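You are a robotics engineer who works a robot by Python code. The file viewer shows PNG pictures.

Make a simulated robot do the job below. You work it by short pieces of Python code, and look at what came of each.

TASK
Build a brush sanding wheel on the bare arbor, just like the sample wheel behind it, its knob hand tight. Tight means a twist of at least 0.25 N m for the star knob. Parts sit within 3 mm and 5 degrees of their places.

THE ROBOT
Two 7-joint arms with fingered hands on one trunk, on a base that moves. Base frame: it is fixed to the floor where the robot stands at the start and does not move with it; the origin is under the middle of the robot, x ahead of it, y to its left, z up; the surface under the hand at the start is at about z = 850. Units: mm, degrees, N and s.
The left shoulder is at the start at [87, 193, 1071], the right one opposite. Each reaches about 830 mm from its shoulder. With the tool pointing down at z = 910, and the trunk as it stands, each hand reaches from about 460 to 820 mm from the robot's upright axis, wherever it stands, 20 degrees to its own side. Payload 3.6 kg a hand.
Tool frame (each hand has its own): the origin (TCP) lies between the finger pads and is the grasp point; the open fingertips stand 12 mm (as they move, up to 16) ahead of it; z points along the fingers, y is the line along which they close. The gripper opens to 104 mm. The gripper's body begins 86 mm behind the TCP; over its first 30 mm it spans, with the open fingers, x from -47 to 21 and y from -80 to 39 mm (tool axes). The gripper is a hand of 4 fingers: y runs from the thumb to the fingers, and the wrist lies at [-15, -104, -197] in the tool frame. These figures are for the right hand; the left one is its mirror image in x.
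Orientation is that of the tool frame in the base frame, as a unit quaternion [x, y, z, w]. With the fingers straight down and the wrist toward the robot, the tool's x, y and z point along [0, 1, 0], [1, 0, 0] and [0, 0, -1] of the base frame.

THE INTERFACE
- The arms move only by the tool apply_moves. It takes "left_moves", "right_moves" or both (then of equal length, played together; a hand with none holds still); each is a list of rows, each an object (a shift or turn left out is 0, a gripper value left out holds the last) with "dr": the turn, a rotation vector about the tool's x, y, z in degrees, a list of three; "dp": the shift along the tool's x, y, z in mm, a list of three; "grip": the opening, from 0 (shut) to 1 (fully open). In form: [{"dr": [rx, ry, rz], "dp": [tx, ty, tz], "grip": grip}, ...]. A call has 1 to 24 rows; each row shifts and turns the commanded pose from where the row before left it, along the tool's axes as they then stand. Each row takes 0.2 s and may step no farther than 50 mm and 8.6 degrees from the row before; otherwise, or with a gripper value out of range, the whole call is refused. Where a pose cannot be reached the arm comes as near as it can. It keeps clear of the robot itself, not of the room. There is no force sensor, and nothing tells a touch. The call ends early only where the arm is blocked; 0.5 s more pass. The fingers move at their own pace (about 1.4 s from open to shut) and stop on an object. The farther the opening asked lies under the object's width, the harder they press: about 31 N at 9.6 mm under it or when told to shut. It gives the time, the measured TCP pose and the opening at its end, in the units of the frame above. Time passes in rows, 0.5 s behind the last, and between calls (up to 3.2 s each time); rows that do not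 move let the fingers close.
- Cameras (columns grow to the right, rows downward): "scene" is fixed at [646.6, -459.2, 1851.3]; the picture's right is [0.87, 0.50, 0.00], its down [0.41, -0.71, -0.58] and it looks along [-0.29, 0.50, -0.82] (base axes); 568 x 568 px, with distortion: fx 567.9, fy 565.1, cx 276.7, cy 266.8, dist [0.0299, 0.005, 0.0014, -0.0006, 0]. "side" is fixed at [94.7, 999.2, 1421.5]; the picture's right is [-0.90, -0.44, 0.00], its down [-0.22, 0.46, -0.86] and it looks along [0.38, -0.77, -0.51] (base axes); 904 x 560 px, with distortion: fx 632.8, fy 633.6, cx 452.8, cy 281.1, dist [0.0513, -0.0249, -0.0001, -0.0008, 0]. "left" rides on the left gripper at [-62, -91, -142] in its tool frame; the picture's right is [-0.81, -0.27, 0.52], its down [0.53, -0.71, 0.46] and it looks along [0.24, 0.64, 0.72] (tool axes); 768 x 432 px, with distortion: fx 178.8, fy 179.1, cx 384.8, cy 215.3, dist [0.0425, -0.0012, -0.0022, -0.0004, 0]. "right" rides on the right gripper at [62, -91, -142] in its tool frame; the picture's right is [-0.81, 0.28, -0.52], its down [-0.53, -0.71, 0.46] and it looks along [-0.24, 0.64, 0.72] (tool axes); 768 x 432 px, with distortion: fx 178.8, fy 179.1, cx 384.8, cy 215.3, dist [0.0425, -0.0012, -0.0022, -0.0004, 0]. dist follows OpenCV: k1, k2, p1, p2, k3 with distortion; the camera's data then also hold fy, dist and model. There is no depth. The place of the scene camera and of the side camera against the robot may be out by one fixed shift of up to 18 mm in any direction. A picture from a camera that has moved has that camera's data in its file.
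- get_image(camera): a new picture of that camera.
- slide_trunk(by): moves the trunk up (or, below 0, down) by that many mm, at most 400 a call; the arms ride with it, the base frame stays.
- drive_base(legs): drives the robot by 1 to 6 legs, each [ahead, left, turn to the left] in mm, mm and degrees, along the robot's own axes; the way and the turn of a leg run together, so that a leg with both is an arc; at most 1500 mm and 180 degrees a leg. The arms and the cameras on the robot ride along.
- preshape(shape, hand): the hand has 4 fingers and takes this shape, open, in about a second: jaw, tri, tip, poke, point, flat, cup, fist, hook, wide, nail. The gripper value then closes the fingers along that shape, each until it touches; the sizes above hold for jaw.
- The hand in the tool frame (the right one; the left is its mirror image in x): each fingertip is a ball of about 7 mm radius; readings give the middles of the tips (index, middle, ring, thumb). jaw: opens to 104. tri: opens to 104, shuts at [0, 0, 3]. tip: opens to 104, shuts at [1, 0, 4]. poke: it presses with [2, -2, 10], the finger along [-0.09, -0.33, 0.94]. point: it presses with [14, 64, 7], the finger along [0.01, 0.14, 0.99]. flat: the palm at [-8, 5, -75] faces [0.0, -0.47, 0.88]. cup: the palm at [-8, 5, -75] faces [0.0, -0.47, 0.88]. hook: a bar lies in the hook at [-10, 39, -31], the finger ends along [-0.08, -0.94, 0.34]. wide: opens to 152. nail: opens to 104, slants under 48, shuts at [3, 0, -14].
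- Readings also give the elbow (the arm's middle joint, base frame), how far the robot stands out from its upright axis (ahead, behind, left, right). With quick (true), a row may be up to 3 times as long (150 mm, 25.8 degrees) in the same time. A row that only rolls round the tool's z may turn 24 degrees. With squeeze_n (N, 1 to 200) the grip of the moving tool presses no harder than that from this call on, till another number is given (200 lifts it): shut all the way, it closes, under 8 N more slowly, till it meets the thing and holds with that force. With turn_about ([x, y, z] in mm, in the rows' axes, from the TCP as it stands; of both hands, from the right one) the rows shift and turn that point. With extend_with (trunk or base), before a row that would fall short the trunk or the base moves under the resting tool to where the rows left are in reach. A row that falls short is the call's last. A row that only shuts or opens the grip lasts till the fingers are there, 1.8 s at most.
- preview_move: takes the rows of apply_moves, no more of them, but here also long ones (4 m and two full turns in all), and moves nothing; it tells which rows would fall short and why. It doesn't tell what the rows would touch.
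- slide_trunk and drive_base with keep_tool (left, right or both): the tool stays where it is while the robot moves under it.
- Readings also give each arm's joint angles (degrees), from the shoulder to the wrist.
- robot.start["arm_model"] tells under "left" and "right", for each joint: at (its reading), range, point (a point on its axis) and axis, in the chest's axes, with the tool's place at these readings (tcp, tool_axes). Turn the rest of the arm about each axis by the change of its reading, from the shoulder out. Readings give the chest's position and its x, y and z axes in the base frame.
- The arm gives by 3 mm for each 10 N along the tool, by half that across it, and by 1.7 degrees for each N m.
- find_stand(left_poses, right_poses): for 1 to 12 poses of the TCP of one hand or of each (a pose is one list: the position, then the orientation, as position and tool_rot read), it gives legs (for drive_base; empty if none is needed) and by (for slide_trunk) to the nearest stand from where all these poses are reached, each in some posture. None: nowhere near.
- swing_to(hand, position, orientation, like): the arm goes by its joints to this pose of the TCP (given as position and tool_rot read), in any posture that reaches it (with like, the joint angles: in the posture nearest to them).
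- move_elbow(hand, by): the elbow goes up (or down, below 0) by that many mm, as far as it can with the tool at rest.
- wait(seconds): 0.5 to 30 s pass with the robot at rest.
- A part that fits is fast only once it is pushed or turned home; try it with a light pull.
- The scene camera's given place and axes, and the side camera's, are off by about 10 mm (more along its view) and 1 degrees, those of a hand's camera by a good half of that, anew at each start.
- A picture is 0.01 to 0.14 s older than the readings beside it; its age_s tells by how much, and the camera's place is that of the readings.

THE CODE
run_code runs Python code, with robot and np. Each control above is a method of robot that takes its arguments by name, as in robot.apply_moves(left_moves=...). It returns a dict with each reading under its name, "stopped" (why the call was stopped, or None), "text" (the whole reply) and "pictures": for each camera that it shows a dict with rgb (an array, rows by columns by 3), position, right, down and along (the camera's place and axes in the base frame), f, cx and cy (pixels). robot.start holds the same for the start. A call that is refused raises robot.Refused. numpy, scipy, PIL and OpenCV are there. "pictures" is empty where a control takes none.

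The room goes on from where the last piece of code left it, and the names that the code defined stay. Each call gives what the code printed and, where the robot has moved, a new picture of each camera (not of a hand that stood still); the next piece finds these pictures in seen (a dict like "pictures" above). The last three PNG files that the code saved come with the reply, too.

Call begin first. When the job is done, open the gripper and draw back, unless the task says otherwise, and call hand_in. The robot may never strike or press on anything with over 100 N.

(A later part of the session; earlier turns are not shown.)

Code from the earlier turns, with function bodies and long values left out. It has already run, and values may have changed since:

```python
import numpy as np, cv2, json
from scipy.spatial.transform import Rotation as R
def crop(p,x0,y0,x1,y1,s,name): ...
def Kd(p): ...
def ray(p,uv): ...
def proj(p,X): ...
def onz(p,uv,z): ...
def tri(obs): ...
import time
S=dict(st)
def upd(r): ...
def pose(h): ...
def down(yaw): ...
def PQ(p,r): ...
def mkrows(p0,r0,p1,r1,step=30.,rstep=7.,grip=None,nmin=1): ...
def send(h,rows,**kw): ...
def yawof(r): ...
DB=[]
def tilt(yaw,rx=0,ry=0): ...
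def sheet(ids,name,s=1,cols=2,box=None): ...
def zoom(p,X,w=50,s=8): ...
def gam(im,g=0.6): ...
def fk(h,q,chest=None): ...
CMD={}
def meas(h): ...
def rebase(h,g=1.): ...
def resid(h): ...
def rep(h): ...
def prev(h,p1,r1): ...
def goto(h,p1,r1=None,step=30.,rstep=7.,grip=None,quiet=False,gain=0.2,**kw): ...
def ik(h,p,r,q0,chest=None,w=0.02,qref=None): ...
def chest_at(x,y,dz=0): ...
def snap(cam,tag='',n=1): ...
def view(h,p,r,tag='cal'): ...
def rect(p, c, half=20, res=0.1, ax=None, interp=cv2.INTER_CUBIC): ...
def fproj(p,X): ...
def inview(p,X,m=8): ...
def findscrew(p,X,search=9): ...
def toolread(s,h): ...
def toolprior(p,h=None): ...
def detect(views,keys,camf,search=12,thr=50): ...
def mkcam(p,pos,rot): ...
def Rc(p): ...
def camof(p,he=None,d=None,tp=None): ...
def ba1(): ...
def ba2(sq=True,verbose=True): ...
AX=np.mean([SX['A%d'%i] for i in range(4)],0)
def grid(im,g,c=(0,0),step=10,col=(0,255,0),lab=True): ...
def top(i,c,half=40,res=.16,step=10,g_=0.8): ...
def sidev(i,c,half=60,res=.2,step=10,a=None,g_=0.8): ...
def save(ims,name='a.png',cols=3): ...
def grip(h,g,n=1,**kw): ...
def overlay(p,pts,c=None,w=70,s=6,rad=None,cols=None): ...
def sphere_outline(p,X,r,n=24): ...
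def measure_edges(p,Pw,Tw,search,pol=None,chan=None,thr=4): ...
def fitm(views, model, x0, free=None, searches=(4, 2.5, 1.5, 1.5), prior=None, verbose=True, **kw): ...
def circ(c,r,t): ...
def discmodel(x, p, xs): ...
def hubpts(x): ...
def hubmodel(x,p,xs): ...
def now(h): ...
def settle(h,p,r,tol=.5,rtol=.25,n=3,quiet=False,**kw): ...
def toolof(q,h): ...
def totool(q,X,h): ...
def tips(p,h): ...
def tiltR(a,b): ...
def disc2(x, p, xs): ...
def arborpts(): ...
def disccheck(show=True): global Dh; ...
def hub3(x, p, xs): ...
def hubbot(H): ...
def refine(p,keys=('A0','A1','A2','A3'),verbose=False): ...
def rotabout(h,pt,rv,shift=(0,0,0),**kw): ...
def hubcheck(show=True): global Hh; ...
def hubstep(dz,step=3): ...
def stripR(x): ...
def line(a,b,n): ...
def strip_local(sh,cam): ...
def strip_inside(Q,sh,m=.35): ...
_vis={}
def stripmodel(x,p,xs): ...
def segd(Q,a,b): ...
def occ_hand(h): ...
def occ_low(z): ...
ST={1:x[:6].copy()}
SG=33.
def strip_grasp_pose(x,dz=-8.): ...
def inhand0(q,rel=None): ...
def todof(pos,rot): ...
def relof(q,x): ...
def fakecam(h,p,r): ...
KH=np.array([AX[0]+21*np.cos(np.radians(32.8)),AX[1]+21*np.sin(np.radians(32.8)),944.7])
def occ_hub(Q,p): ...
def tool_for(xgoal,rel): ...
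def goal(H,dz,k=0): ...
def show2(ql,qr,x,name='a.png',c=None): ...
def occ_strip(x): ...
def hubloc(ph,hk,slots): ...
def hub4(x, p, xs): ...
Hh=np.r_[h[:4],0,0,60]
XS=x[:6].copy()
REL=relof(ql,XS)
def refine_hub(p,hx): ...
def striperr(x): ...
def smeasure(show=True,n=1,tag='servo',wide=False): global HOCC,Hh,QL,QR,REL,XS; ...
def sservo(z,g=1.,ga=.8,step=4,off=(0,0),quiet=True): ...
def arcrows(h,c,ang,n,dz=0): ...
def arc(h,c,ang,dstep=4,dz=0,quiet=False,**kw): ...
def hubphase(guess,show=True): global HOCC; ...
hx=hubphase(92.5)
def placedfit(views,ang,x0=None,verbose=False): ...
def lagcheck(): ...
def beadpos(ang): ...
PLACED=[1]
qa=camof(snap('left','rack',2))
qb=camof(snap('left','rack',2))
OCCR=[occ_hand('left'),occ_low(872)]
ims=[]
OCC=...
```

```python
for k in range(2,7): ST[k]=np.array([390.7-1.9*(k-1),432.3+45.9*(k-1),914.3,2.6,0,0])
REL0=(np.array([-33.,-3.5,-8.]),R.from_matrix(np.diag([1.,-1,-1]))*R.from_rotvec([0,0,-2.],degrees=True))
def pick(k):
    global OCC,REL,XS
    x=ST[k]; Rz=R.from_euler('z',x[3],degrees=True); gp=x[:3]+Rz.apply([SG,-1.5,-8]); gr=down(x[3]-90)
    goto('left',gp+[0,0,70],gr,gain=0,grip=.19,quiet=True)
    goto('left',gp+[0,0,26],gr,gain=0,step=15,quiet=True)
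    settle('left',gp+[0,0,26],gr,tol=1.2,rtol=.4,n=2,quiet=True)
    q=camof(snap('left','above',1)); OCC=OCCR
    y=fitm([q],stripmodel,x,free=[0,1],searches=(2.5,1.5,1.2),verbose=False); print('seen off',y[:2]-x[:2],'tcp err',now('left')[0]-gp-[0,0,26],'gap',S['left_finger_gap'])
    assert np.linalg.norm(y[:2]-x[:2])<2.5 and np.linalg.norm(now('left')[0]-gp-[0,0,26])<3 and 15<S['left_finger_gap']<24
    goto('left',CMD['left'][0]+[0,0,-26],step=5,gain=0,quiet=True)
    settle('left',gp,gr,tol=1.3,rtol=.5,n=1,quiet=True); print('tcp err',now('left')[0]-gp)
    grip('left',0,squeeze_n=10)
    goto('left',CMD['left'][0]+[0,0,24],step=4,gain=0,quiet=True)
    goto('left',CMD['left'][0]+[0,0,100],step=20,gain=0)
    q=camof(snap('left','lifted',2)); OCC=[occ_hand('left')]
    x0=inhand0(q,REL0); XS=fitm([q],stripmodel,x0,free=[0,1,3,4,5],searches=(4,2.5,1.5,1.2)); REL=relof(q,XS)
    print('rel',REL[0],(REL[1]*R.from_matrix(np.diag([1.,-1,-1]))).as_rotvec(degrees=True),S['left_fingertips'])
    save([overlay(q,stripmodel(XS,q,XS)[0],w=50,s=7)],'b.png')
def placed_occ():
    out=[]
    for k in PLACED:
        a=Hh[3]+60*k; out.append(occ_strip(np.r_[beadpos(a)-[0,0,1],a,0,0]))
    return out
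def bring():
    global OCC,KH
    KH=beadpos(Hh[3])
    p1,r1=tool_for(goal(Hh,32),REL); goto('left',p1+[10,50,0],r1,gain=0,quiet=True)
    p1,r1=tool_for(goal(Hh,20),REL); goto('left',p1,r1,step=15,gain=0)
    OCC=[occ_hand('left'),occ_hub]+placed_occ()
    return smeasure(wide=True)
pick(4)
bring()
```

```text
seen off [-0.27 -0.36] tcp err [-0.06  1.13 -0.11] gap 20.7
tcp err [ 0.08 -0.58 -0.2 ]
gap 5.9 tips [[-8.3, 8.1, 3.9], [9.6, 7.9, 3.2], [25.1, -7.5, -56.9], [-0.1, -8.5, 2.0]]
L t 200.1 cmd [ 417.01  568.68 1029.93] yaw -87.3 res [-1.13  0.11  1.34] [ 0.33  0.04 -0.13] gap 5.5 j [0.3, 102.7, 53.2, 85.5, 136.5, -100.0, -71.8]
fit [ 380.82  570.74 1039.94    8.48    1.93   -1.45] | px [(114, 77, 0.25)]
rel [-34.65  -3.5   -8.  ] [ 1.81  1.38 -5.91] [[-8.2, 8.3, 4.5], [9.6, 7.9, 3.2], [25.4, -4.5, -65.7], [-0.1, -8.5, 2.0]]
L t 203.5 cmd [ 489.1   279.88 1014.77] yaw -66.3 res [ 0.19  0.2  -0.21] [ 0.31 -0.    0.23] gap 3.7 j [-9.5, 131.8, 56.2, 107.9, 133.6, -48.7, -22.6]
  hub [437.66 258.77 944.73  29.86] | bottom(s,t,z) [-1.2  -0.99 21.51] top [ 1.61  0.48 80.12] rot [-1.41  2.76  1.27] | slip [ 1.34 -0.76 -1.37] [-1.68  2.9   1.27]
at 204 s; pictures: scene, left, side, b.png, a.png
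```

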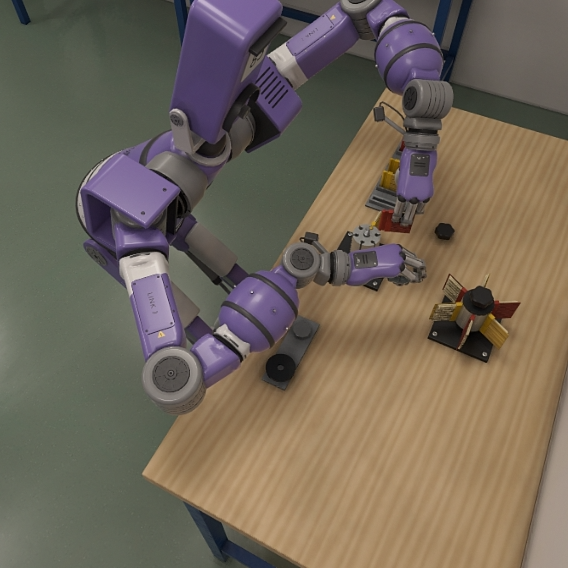

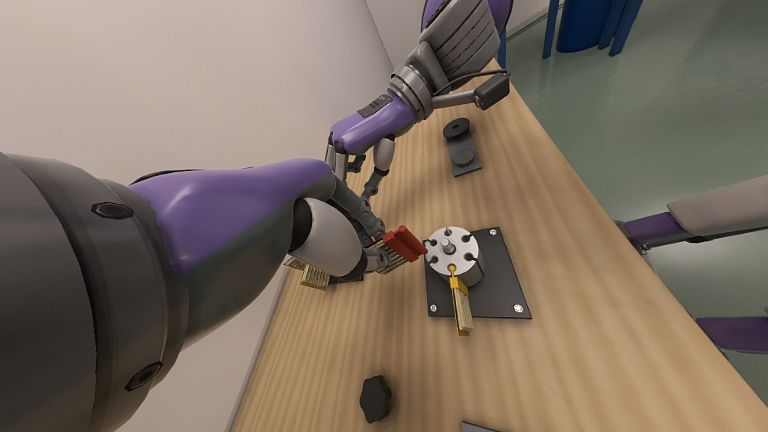

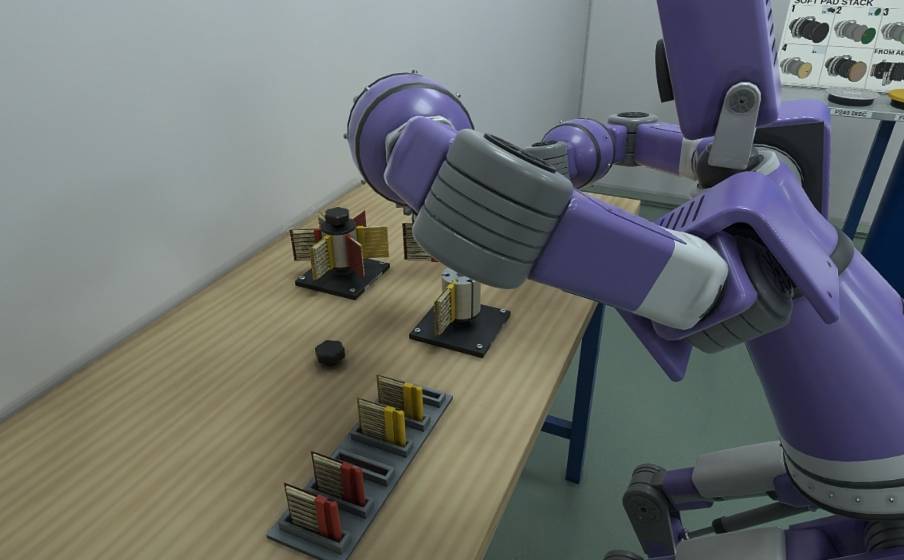

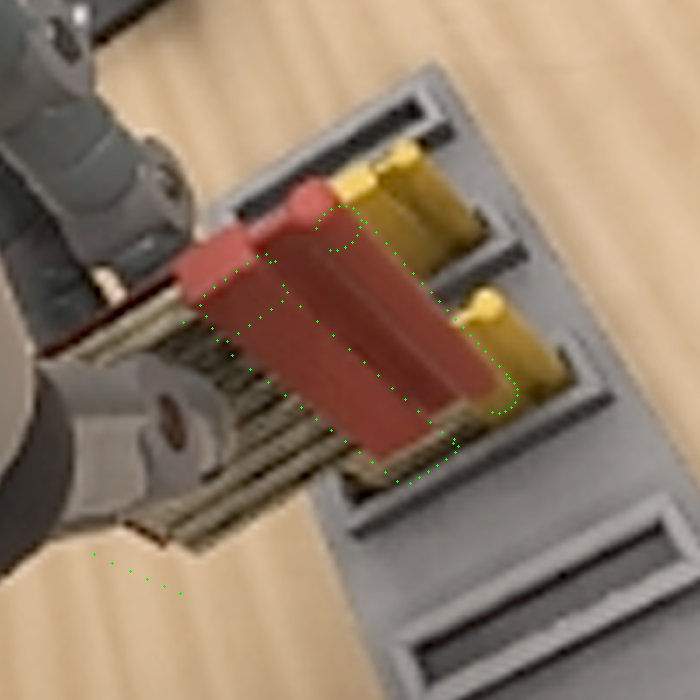

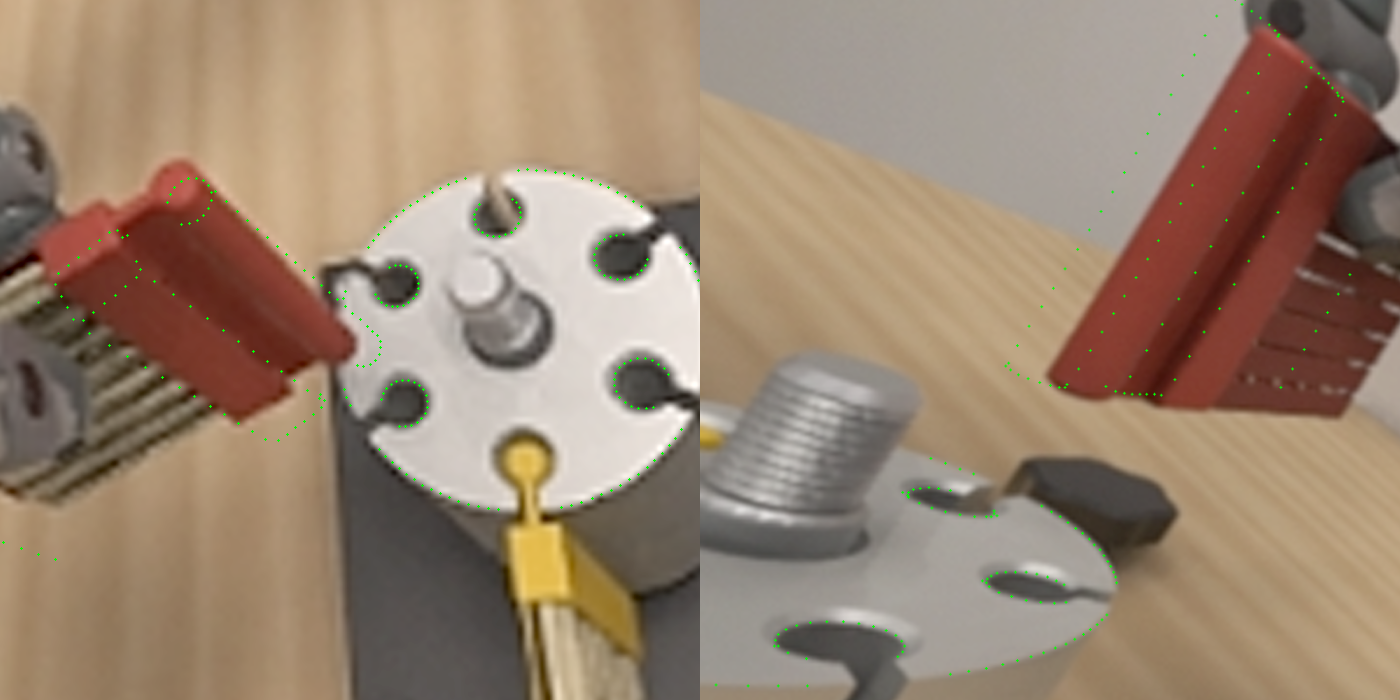

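```python
def score(views,x):
    s=[]
    for p in views:
        Pw,T=stripmodel(x,p,x); e,n,ok,b=measure_edges(p,Pw,T,1.5); r=((fproj(p,Pw)-e)*n).sum(1)
        s.append((ok*np.exp(-.5*(r/.5)**2)*np.minimum(b/10,1)).mean())
    return np.array(s)
def robustfit(views,x0,free=None,dts=(-4,0,4),dss=(0,),dyaw=(-4,0,4)):
    best=[]
    for dt in dts:
      for ds in dss:
        for dy in dyaw:
            y=x0.copy(); y[:3]+=stripR(x0).apply([ds,dt,0]); y[3]+=dy
            try: y=fitm(views,stripmodel,y,free=free,searches=(5,3,1.5),verbose=False)
            except Exception as ex: continue
            best.append((score(views,y).mean(),y))
    best.sort(key=lambda a:-a[0]); y=fitm(views,stripmodel,best[0][1],free=free,searches=(1.5,1.2),verbose=False)
    print('  scores',np.round([b[0] for b in best[:5]],2),'final',score(views,y)); _vis.clear()
    return y
t0=time.time()
REL0=(np.array([-33.,-1,-8.]),R.from_matrix(np.diag([1.,-1,-1])))
XS=robustfit([QL,QR],inhand0(QL,REL0)); REL=relof(QL,XS); print(time.time()-t0,XS)
print('rel',REL[0],(REL[1]*R.from_matrix(np.diag([1.,-1,-1]))).as_rotvec(degrees=True),S['left_fingertips'])
b,t,a=smeasure(); print(score([QL,QR],XS))
```

```text
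scores [0.63 0.63 0.63 0.63 0.62] final [0.66 0.6 ]
6.490278959274292 [ 459.28  267.21 1024.6    21.81   -0.25    0.46]
rel [-32.56  -0.41  -9.03] [1.38 0.68 2.12] [[-8.2, 8.3, 4.5], [9.6, 7.9, 3.2], [25.4, -4.5, -65.7], [0.9, -8.7, 2.5]]
  hub [437.66 258.76 944.73  29.86] | bottom(s,t,z) [ 1.45 -3.62 21.18] top [ 1.93 -3.41 79.87] rot [-0.24  0.45 -8.07] | slip [-0.03 -0.04 -0.01] [-0.02 -0.02 -0.02]
[0.66 0.6 ]
at 204 s; pictures: a.png
```

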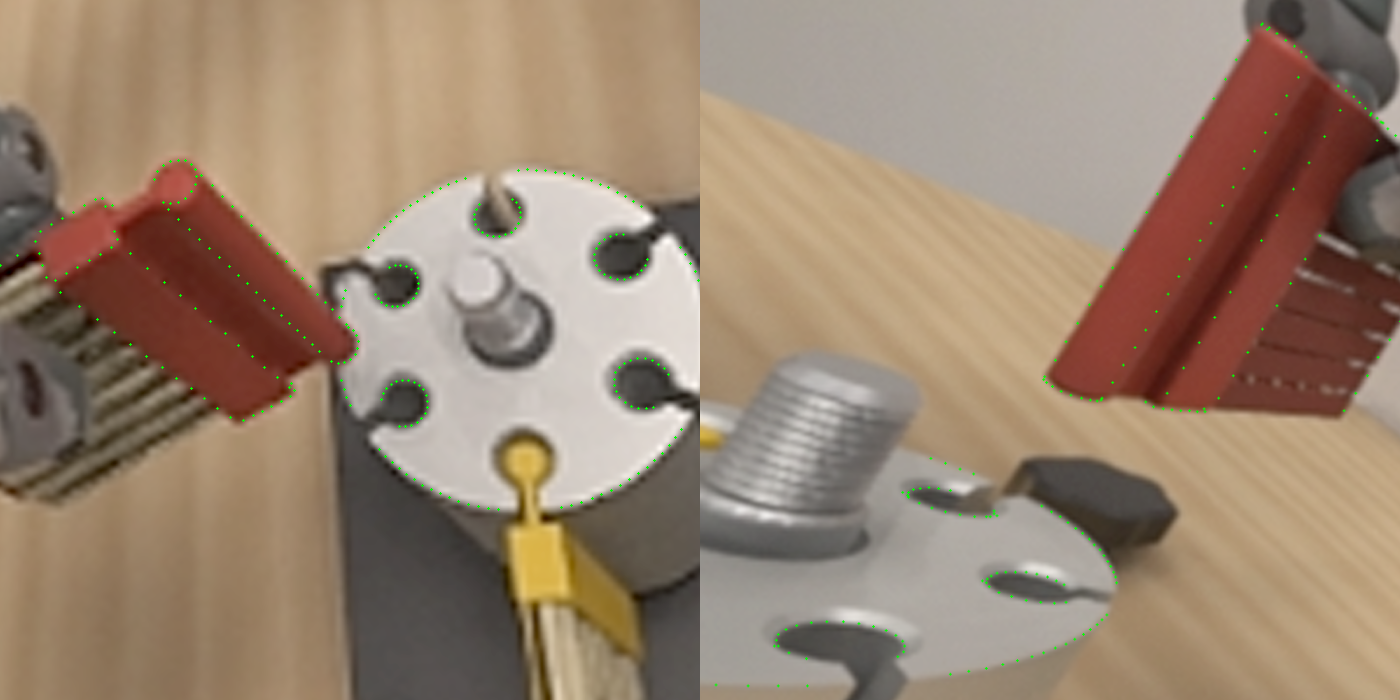

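```python
def align():
    for z in(10,4,4,4,4,4):
        sservo(z,g=1 if z>5 else .8,ga=.9); b,t,a=smeasure()
        sc=score([QL,QR],XS); assert sc.min()>.42,sc
        if z==4 and abs(b[0])<.8 and abs(b[1])<.55 and abs(a[2])<1.6 and np.abs(a[:2]).max()<1.2: return True
    return False
def insert():
    sservo(-5,g=.4,ga=0,step=1.5); b,t,a=smeasure()
    if b[2]>-2.5 or np.abs(a).max()>4: print('not in'); return False
    sservo(-22,g=.6,ga=.5,step=3); b,t,a=smeasure()
    if b[2]>-18: print('stuck'); return False
    sservo(-42,g=.5,ga=.3,step=4); b,t,a=smeasure()
    if b[2]>-38: print('stuck'); return False
    sservo(-59,g=.3,ga=0,step=3,quiet=False); b,t,a=smeasure()
    return b[2]<-57.5
if align(): print(insert())
```

```text
hub [437.7  258.79 944.73  29.64] | bottom(s,t,z) [-1.03  2.38 10.79] top [-0.49  1.34 69.47] rot [ 1.    0.55 -1.69] | slip [-0.39 -0.33 -1.22] [ 1.35  0.54 -1.02]
  hub [437.68 258.74 944.73  29.62] | bottom(s,t,z) [ 0.46 -0.57  5.09] top [ 0.63 -0.84 63.79] rot [ 0.27  0.16 -0.31] | slip [-0.05 -0.02  0.13] [ 0.04 -0.02  0.  ]
  hub [437.72 258.68 944.73  29.74] | bottom(s,t,z) [-0.5   1.3   2.96] top [-0.22  1.1  61.66] rot [ 0.2   0.27 -0.1 ] | slip [-0.01  0.02  0.07] [-0.06  0.07  0.28]
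  hub [437.64 258.84 944.73  29.75] | bottom(s,t,z) [ 0.03 -0.78  3.82] top [-0.18 -0.42 62.52] rot [-0.36 -0.2   0.43] | slip [-0.06 -0.01 -0.18] [-0.09  0.02  0.04]
  hub [437.71 258.7  944.73  29.7 ] | bottom(s,t,z) [0.1  0.1  3.74] top [-0.22  0.11 62.44] rot [-0.01 -0.31  0.08] | slip [-0.05 -0.09  0.11] [-0.05 -0.07  0.04]
  hub [437.72 258.67 944.73  29.54] | bottom(s,t,z) [-0.47 -0.23 -4.37] top [ 0.13 -1.15 54.32] rot [0.91 0.57 1.11] | slip [ 0.17  0.55 -0.17] [0.81 0.76 0.86]
  hub [437.63 258.72 944.73  29.93] | bottom(s,t,z) [ -0.26  -0.3  -21.95] top [-0.63  0.03 36.74] rot [-0.33 -0.36  1.38] | slip [-0.3   0.47  0.64] [-0.79 -0.8   1.21]
  hub [437.59 258.9  944.73  30.55] | bottom(s,t,z) [  0.45  -0.41 -42.33] top [-0.95  0.51 16.35] rot [-0.9  -1.36  0.51] | slip [-0.31  0.3   0.38] [-0.48 -0.98  0.17]
L t 213.0 cmd [484.29 285.8  934.6 ] yaw -58.5 res [-0.34  1.91 -0.67] [ 0.14 -0.1   0.15] gap 5.5 j [-9.6, 130.0, 44.0, 119.2, 117.2, -31.2, -8.3]
  hub [437.6  258.94 944.73  30.78] | bottom(s,t,z) [  2.05  -4.09 -59.01] top [-0.08 -0.88 -0.43] rot [-3.21 -1.95  4.55] | slip [0.22 1.76 0.05] [-2.3  -0.65  4.29]
True
at 213 s; pictures: scene, left, side, a.png
```

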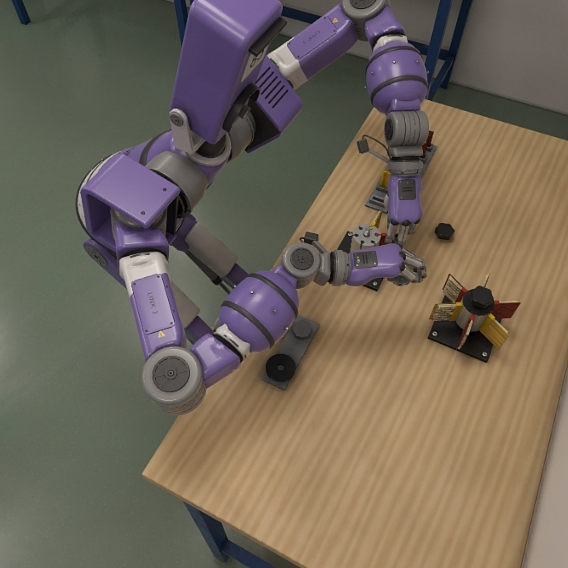

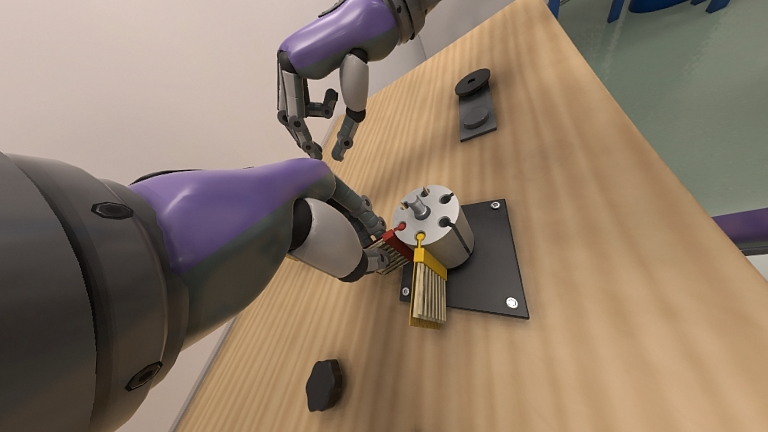

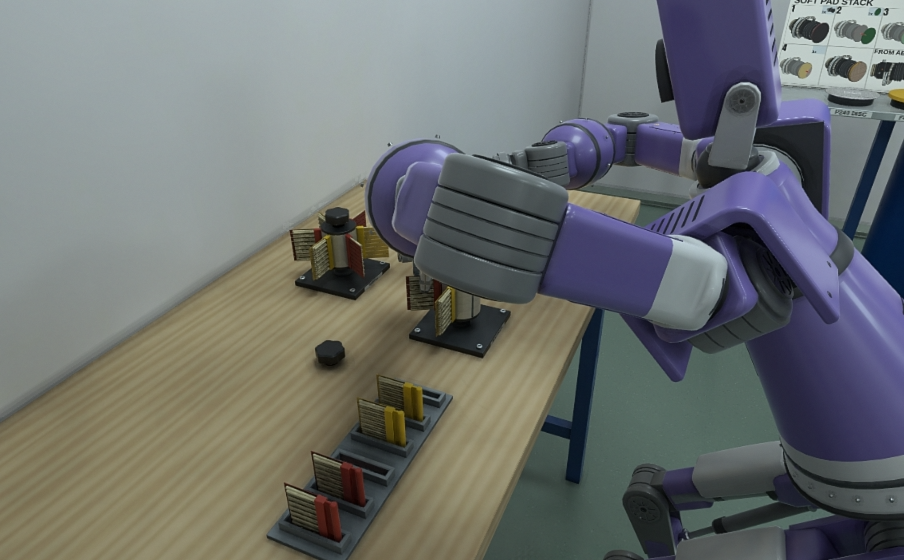

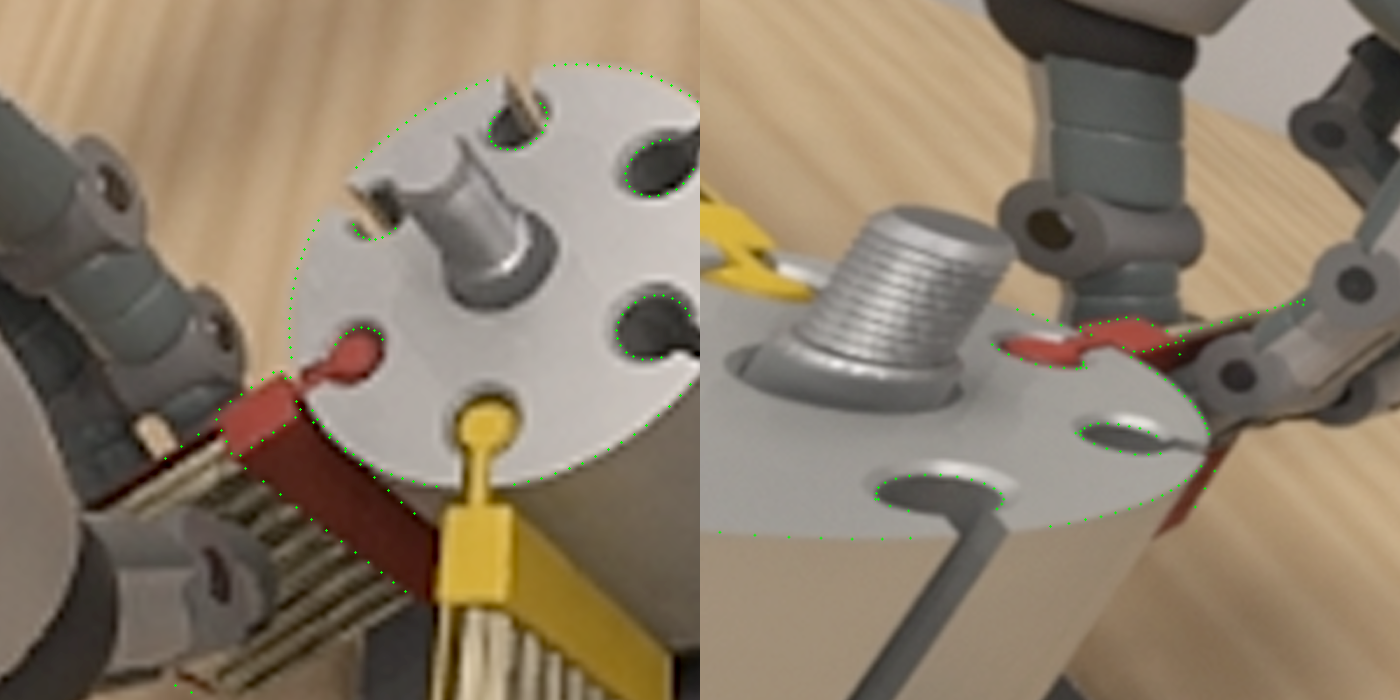

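```python
def advance():
    global PLACED,OCC
    ph0=Hh[3]; PLACED=[0]+PLACED
    ang=92.4-ph0+5.5
    t=robot.preview_move(left_moves=arcrows('left',AX,ang,17)[0])['text']; assert t.startswith('every row'),t
    arc('left',AX,ang,dstep=3)
    hx=hubphase(93,show=False); Hh[:4]=hx
    OCC=[occ_hand('left'),occ_hub]
    e=lagcheck()
    for i in range(2):
        if e>2:
            arc('left',beadpos(Hh[3]),-min(e,5),dstep=2,quiet=True); e=lagcheck()
    grip('left',.19)
    goto('left',CMD['left'][0]+[0,0,30],step=8,gain=0)
    e=lagcheck()
    Hh[3]-=60; PLACED=[k+1 for k in PLACED]; print(PLACED,Hh)
advance()
```

```text
L t 218.1 cmd [431.38 312.46 934.6 ] yaw 8.6 res [ 1.2   1.97 -1.52] [ 0.31 -0.19 -0.1 ] gap 4.3 j [-5.1, 137.9, 50.7, 143.6, 69.2, -70.5, 109.6]
fit [437.94 258.65 944.73  91.43] | px [(137, 152, 0.24), (138, 132, 0.25)]
hub [437.94 258.65 944.73  91.45] strip [438.72 279.26 942.57 100.15  -0.18  -2.86] yaw-slot 8.7
hub [437.94 258.61 944.73  91.62] strip [437.04 278.66 944.29  92.05   1.93   1.13] yaw-slot 0.4
gap 19.5 tips [[-9.5, 16.3, 3.8], [8.9, 16.3, 4.4], [24.8, -7.1, -56.1], [-0.2, -17.3, 2.6]]
L t 221.9 cmd [434.27 312.86 964.6 ] yaw 3.6 res [ 0.8   1.53 -1.63] [ 0.1   0.11 -0.02] gap 20.4 j [-1.0, 133.9, 52.7, 141.6, 75.3, -68.0, 98.0]
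hub [437.9  258.47 944.73  91.52] strip [436.98 279.18 944.14  91.21   1.72   1.14] yaw-slot -0.3
[1, 2] [437.9  258.47 944.73  31.52   0.     0.    60.  ]
at 222 s; pictures: scene, left, side, a.png
```

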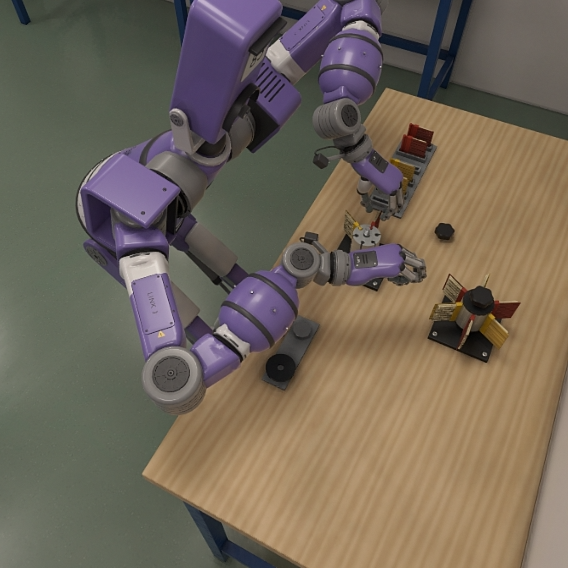

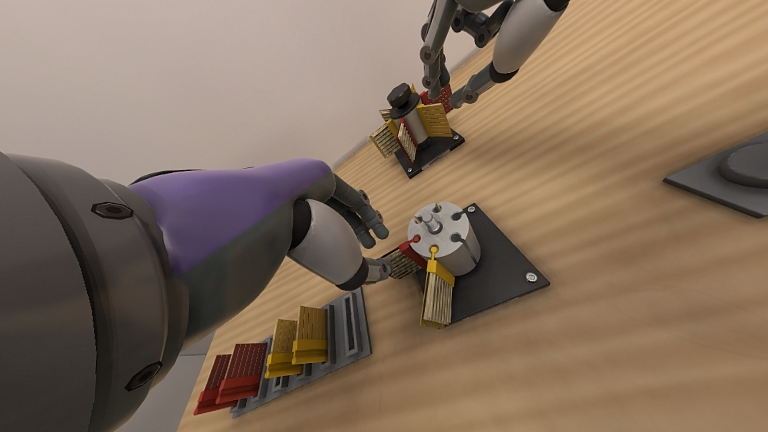

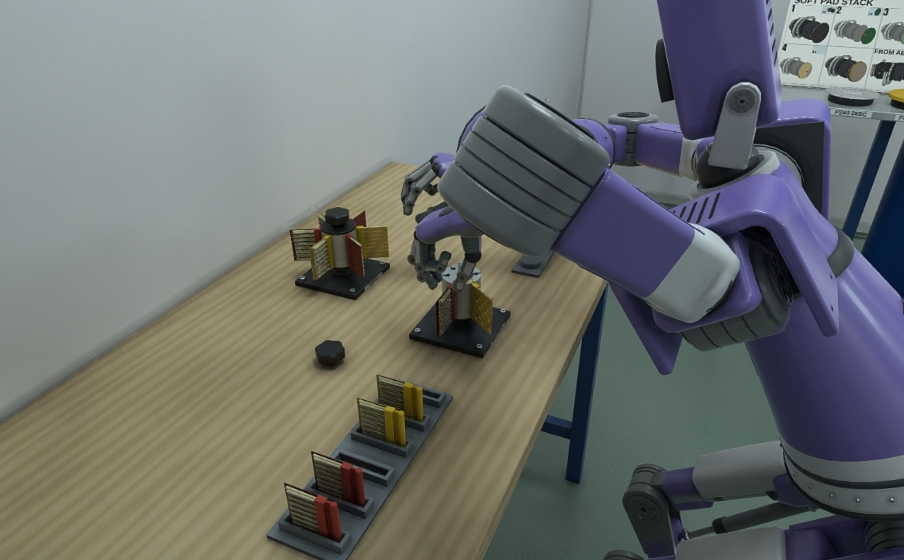

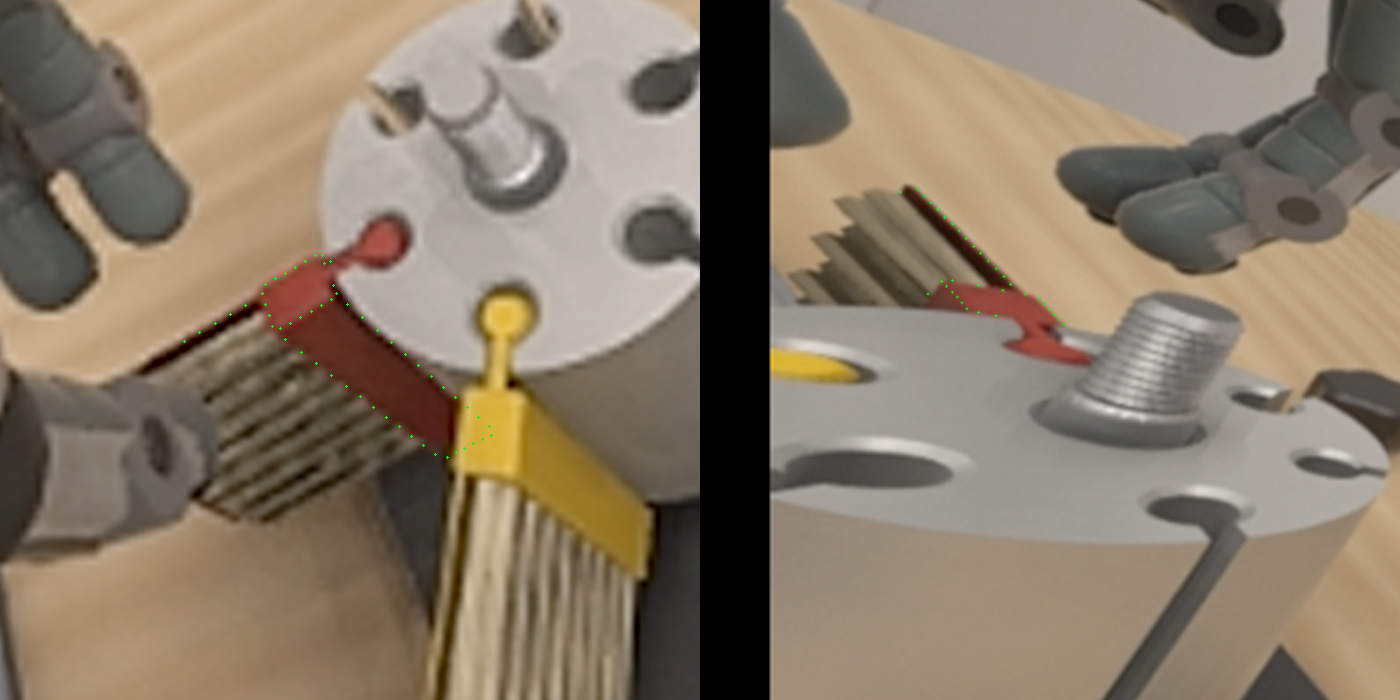

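```python
def pick(k):
    global OCC,REL,XS
    x=ST[k]; Rz=R.from_euler('z',x[3],degrees=True); gp=x[:3]+Rz.apply([SG,-1.5,-8]); gr=down(x[3]-90)
    goto('left',[440,380,1010],down(-30),gain=0,quiet=True)
    goto('left',gp+[0,0,70],gr,gain=0,grip=.19,quiet=True)
    goto('left',gp+[0,0,26],gr,gain=0,step=15,quiet=True)
    settle('left',gp+[0,0,26],gr,tol=1.2,rtol=.4,n=2,quiet=True)
    q=camof(snap('left','above',1)); OCC=OCCR
    y=fitm([q],stripmodel,x,free=[0,1],searches=(2.5,1.5,1.2),verbose=False); print('seen off',y[:2]-x[:2],'tcp err',now('left')[0]-gp-[0,0,26],'gap',S['left_finger_gap'],S['left_elbow'])
    assert np.linalg.norm(y[:2]-x[:2])<2.5 and np.linalg.norm(now('left')[0]-gp-[0,0,26])<3 and 15<S['left_finger_gap']<24
    goto('left',CMD['left'][0]+[0,0,-26],step=5,gain=0,quiet=True)
    settle('left',gp,gr,tol=1.3,rtol=.5,n=1,quiet=True); print('tcp err',now('left')[0]-gp)
    grip('left',0,squeeze_n=10)
    goto('left',CMD['left'][0]+[0,0,24],step=4,gain=0,quiet=True)
    goto('left',CMD['left'][0]+[0,0,100],step=20,gain=0)
    q=camof(snap('left','lifted',2)); OCC=[occ_hand('left')]
    x0=inhand0(q,REL0); XS=robustfit([q],x0,free=[0,1,3,4,5],dts=(-3,0,3),dyaw=(-3,2)); REL=relof(q,XS)
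    print('rel',REL[0],(REL[1]*R.from_matrix(np.diag([1.,-1,-1]))).as_rotvec(degrees=True),S['left_fingertips'])
    save([overlay(q,stripmodel(XS,q,XS)[0],w=50,s=7)],'b.png')
    assert score([q],XS)[0]>.45
def bring():
    global OCC,KH,XS,REL
    KH=beadpos(Hh[3])
    p1,r1=tool_for(goal(Hh,32),REL); goto('left',p1+[10,50,0],r1,gain=0,quiet=True)
    p1,r1=tool_for(goal(Hh,20),REL); goto('left',p1,r1,step=15,gain=0)
    OCC=[occ_hand('left'),occ_hub]+placed_occ()
    r0=REL; smeasure(wide=True)
    if score([QL,QR],XS).min()<.55:
        XS=robustfit([QL,QR],inhand0(QL,r0)); REL=relof(QL,XS); smeasure()
    print(score([QL,QR],XS))
pick(2)
bring()
```

```text
seen off [ 0.51 -0.14] tcp err [ 0.34 -0.39  0.85] gap 20.4 [156.0, 677.4, 1114.6]
tcp err [0.43 0.01 0.18]
gap 1.9 tips [[-8.8, 6.6, 4.0], [9.1, 6.2, 4.2], [25.1, -6.6, -56.5], [0.3, -11.4, 2.4]]
L t 233.5 cmd [ 420.91  476.3  1031.47] yaw -87.2 res [1.39 0.46 0.07] [-0.05  0.17  0.05] gap 1.7 j [-1.6, 106.6, 54.6, 99.3, 139.3, -86.7, -60.3]
  scores [0.89 0.89 0.89 0.89 0.89] final [0.89]
rel [-33.23  -0.51  -8.  ] [ 2.45  0.27 -0.94] [[-8.8, 6.0, 4.1], [9.1, 6.2, 4.2], [24.9, -5.0, -64.7], [0.3, -11.4, 2.4]]
L t 236.4 cmd [ 484.81  285.6  1015.31] yaw -59.4 res [-0.68 -0.42  1.48] [ 0.03 -0.02 -0.08] gap 0.0 j [-5.3, 130.0, 52.7, 113.2, 127.5, -44.4, -12.2]
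  hub [438.02 258.58 944.73  31.77] | bottom(s,t,z) [-1.52  0.1  20.11] top [-0.93  0.4  78.8 ] rot [-0.31  0.57 -0.93] | slip [ 0.31 -0.24  0.56] [-0.35  0.63 -0.58]
[0.79 0.62]
at 236 s; pictures: scene, left, side, b.png, a.png
```

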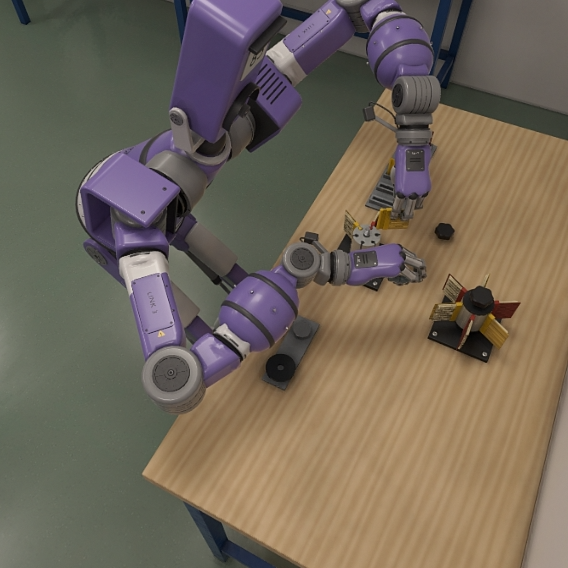

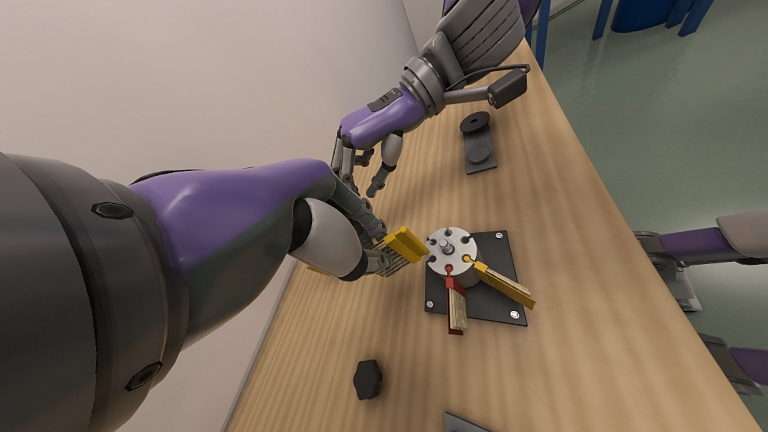

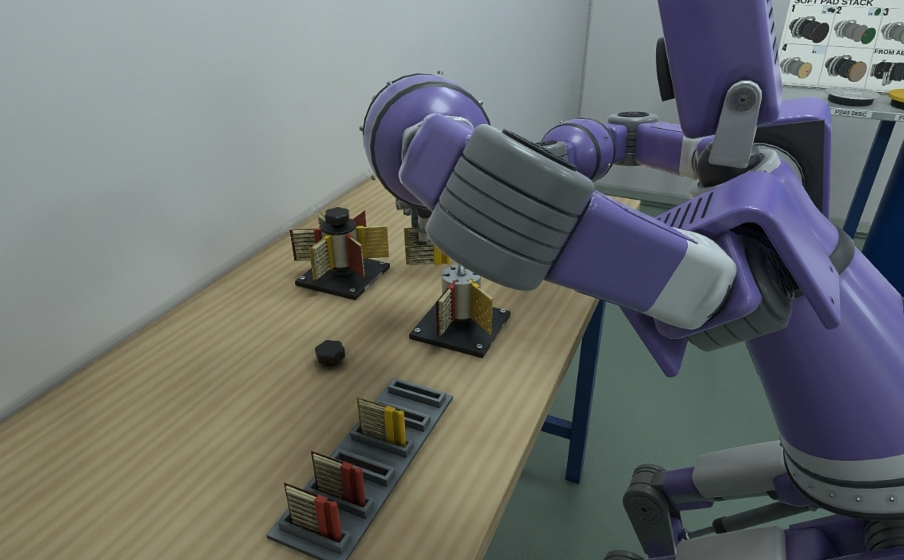

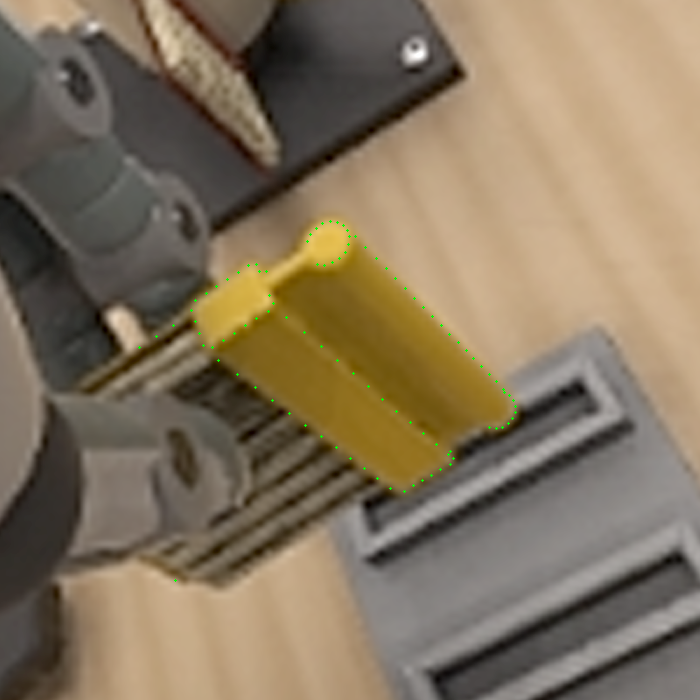

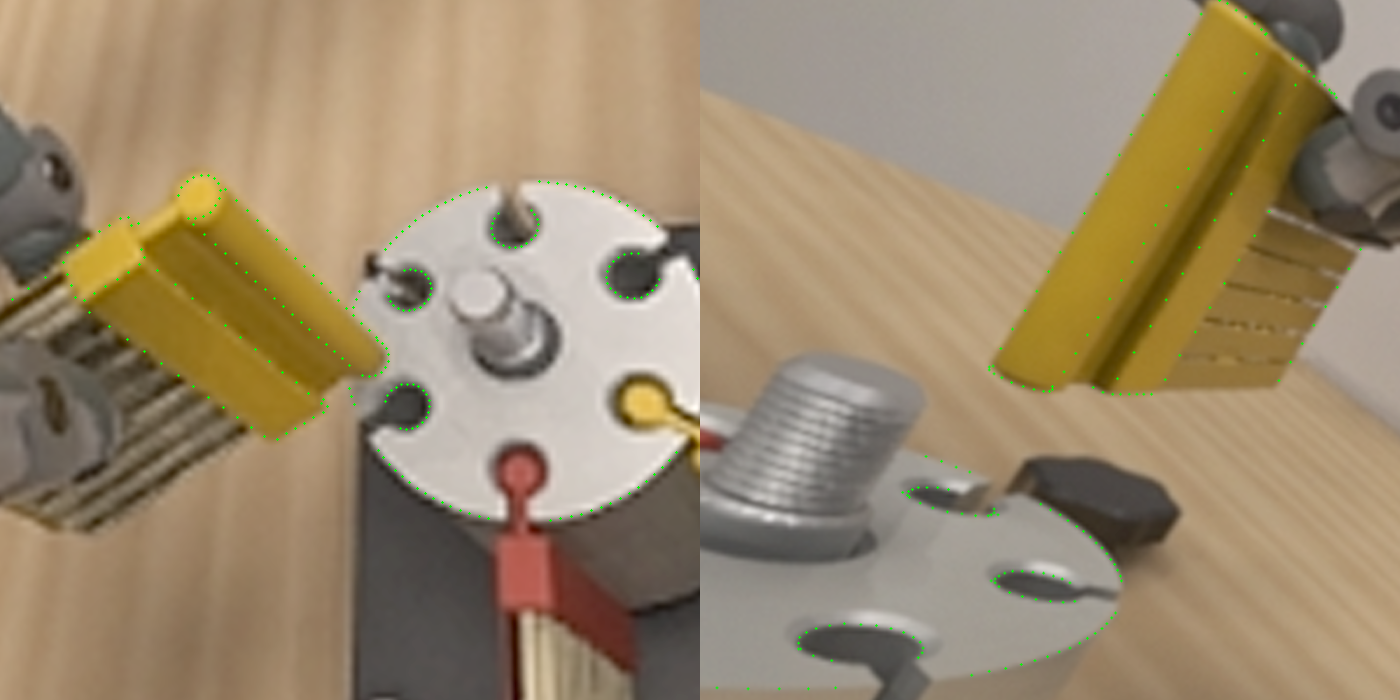

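```python
ok=align() and insert(); print(ok)
if ok:
    import shutil; shutil.copy('a.png','b.png')
    advance()
```

```text
hub [437.96 258.61 944.73  31.78] | bottom(s,t,z) [ 0.23 -0.12 10.05] top [ 0.37 -0.27 68.75] rot [ 0.15  0.14 -0.06] | slip [-0.04 -0.16 -0.46] [-0.05  0.01  0.  ]
  hub [437.91 258.58 944.73  31.71] | bottom(s,t,z) [0.22 1.69 2.85] top [ 0.54  1.68 61.55] rot [ 0.01  0.31 -0.16] | slip [ 0.08 -0.09 -0.07] [-0.1   0.17 -0.05]
  hub [437.98 258.59 944.73  31.75] | bottom(s,t,z) [ 0.87 -0.21  4.11] top [ 0.72  0.22 62.81] rot [-0.42 -0.14 -0.6 ] | slip [ 0.13 -0.26  0.13] [-0.01  0.05 -0.41]
  hub [437.98 258.52 944.73  31.71] | bottom(s,t,z) [ 0.47 -0.04  4.48] top [ 0.59 -0.02 63.18] rot [-0.01  0.12  0.33] | slip [-0.07 -0.06 -0.1 ] [ 0.02 -0.13 -0.03]
  hub [437.94 258.61 944.73  31.56] | bottom(s,t,z) [-0.68 -0.27 -5.7 ] top [-0.45 -1.21 52.99] rot [0.92 0.22 0.31] | slip [-0.18  0.1   0.04] [ 0.89  0.29 -0.03]
  hub [437.98 258.57 944.73  31.48] | bottom(s,t,z) [ -0.53   0.06 -20.95] top [ 0.16 -0.63 37.74] rot [0.68 0.66 0.19] | slip [ 0.01  0.06 -0.1 ] [ 0.3   0.39 -0.18]
  hub [438.12 259.02 944.73  31.31] | bottom(s,t,z) [ -0.21  -0.11 -42.62] top [ 0.14  0.21 16.08] rot [-0.32  0.35  1.13] | slip [-0.11  0.11 -0.5 ] [-1.01  0.07  0.77]
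L t 245.7 cmd [484.9  285.59 937.63] yaw -58.1 res [0.25 0.71 0.83] [ 0.18  0.05 -0.05] gap 0.3 j [-9.6, 130.7, 44.5, 119.1, 115.4, -31.6, -6.2]
  hub [438.08 259.1  944.73  31.11] | bottom(s,t,z) [ -0.29  -0.65 -56.41] top [-0.   -0.03  2.29] rot [-0.6   0.29  1.79] | slip [-0.23  0.08 -0.27] [-0.3  -0.02  0.55]
False
at 246 s; pictures: scene, left, side, a.png
```

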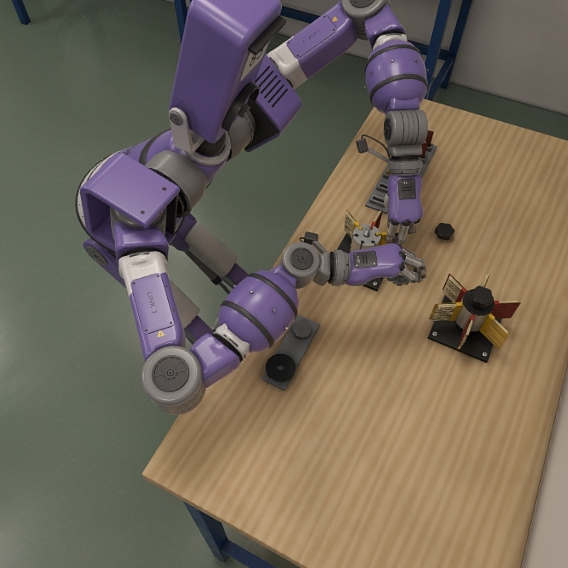

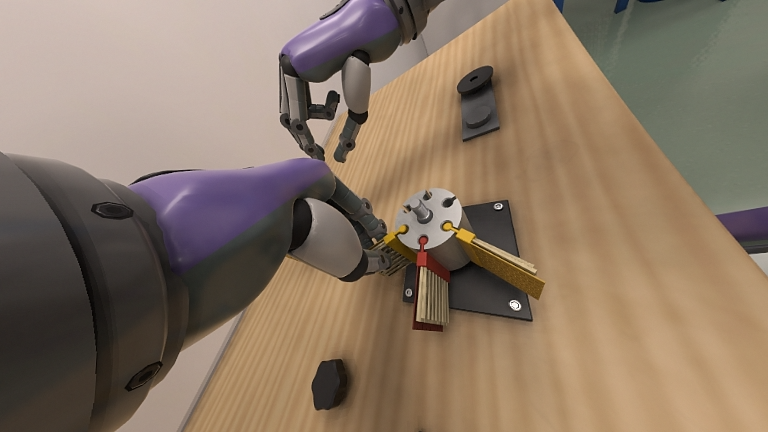

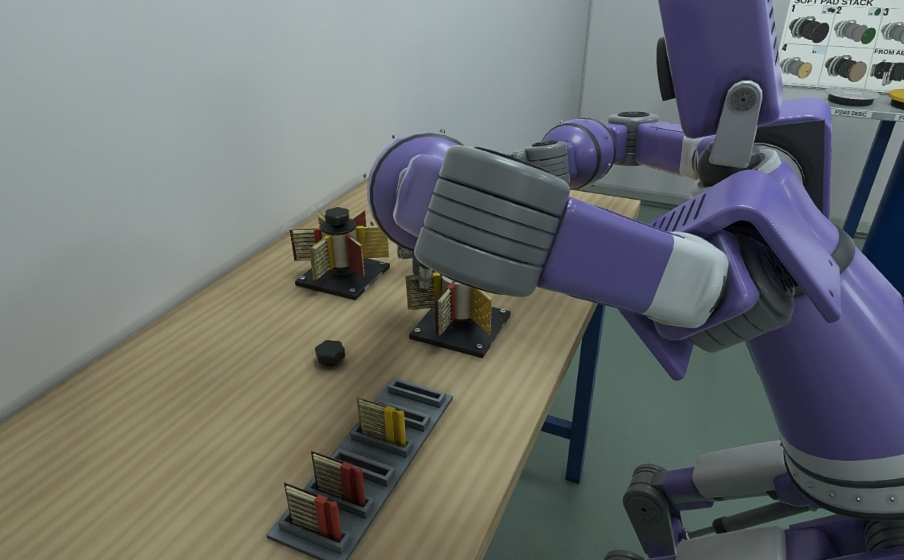

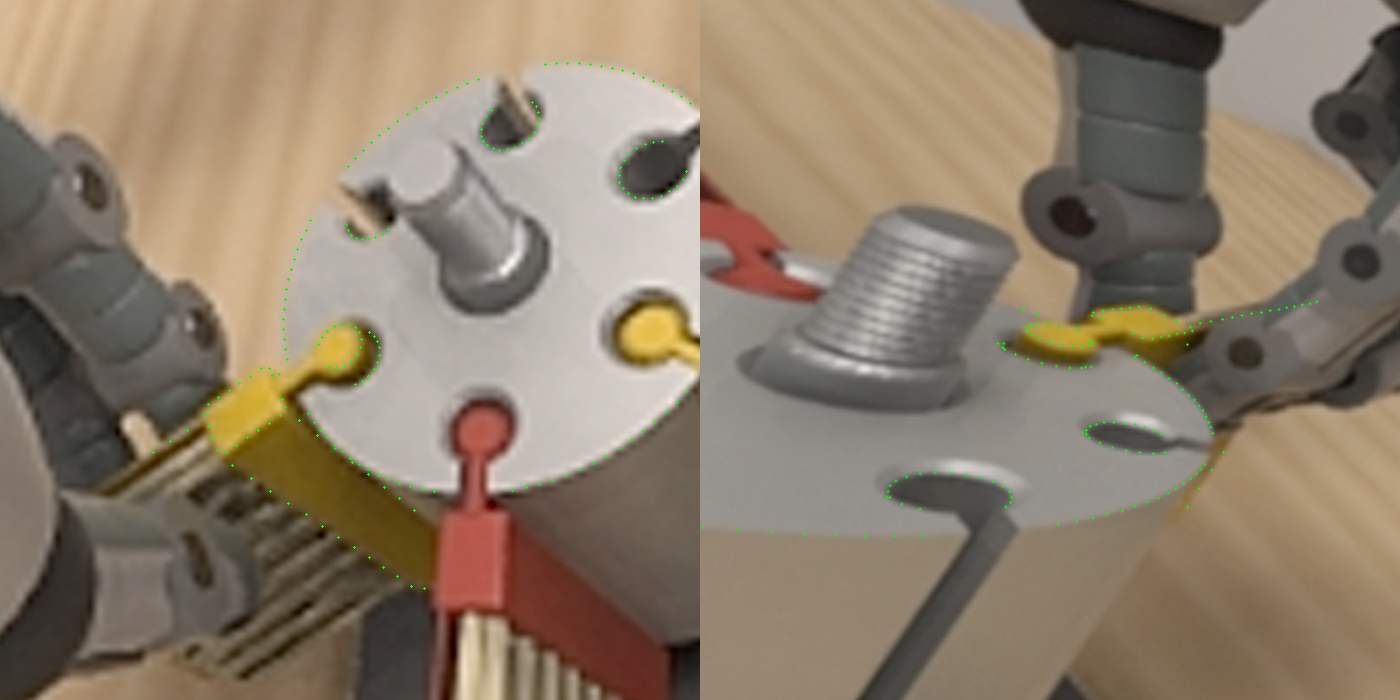

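```python
def seat():
    for i in range(2):
        b,t,a=striperr(XS)
        if t[2]<.6: return True
        goto('left',CMD['left'][0]+[0,0,-min(t[2]+.5,3)],step=1.5,gain=0,quiet=True); smeasure()
    return striperr(XS)[1][2]<.6
import shutil
ok=seat(); print(ok)
if ok:
    shutil.copy('a.png','b.png'); advance()
```

```text
hub [438.22 259.22 944.73  30.82] | bottom(s,t,z) [  1.76  -4.01 -59.79] top [-0.15 -0.86 -1.2 ] rot [-3.17 -1.71  5.64] | slip [-0.08  1.19  0.22] [-2.59 -1.92  3.54]
True
L t 251.3 cmd [431.85 312.95 934.84] yaw 9.0 res [ 3.65  2.37 -0.8 ] [-0.04 -0.24 -0.16] gap 0.5 j [-6.1, 138.0, 51.0, 142.7, 69.5, -71.0, 108.8]
fit [438.15 259.35 944.73  90.61] | px [(167, 134, 0.17), (168, 116, 0.21)]
hub [438.16 259.35 944.73  90.59] strip [436.67 279.65 943.77  90.95  -0.45  -0.04] yaw-slot 0.4
gap 18.3 tips [[-8.8, 16.1, 4.0], [10.0, 16.8, 4.4], [25.4, -6.8, -56.0], [0.6, -17.3, 2.7]]
L t 254.0 cmd [431.85 312.95 964.84] yaw 9.0 res [ 2.67  0.77 -0.75] [-0.04 -0.17 -0.16] gap 18.9 j [-1.6, 137.3, 53.2, 140.9, 76.7, -71.2, 103.9]
hub [438.12 258.77 944.73  91.18] strip [437.45 279.97 943.69  93.67  -0.46   0.59] yaw-slot 2.5
[1, 2, 3] [438.12 258.77 944.73  31.18   0.     0.    60.  ]
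at 254 s; pictures: scene, left, side, b.png, a.png
```

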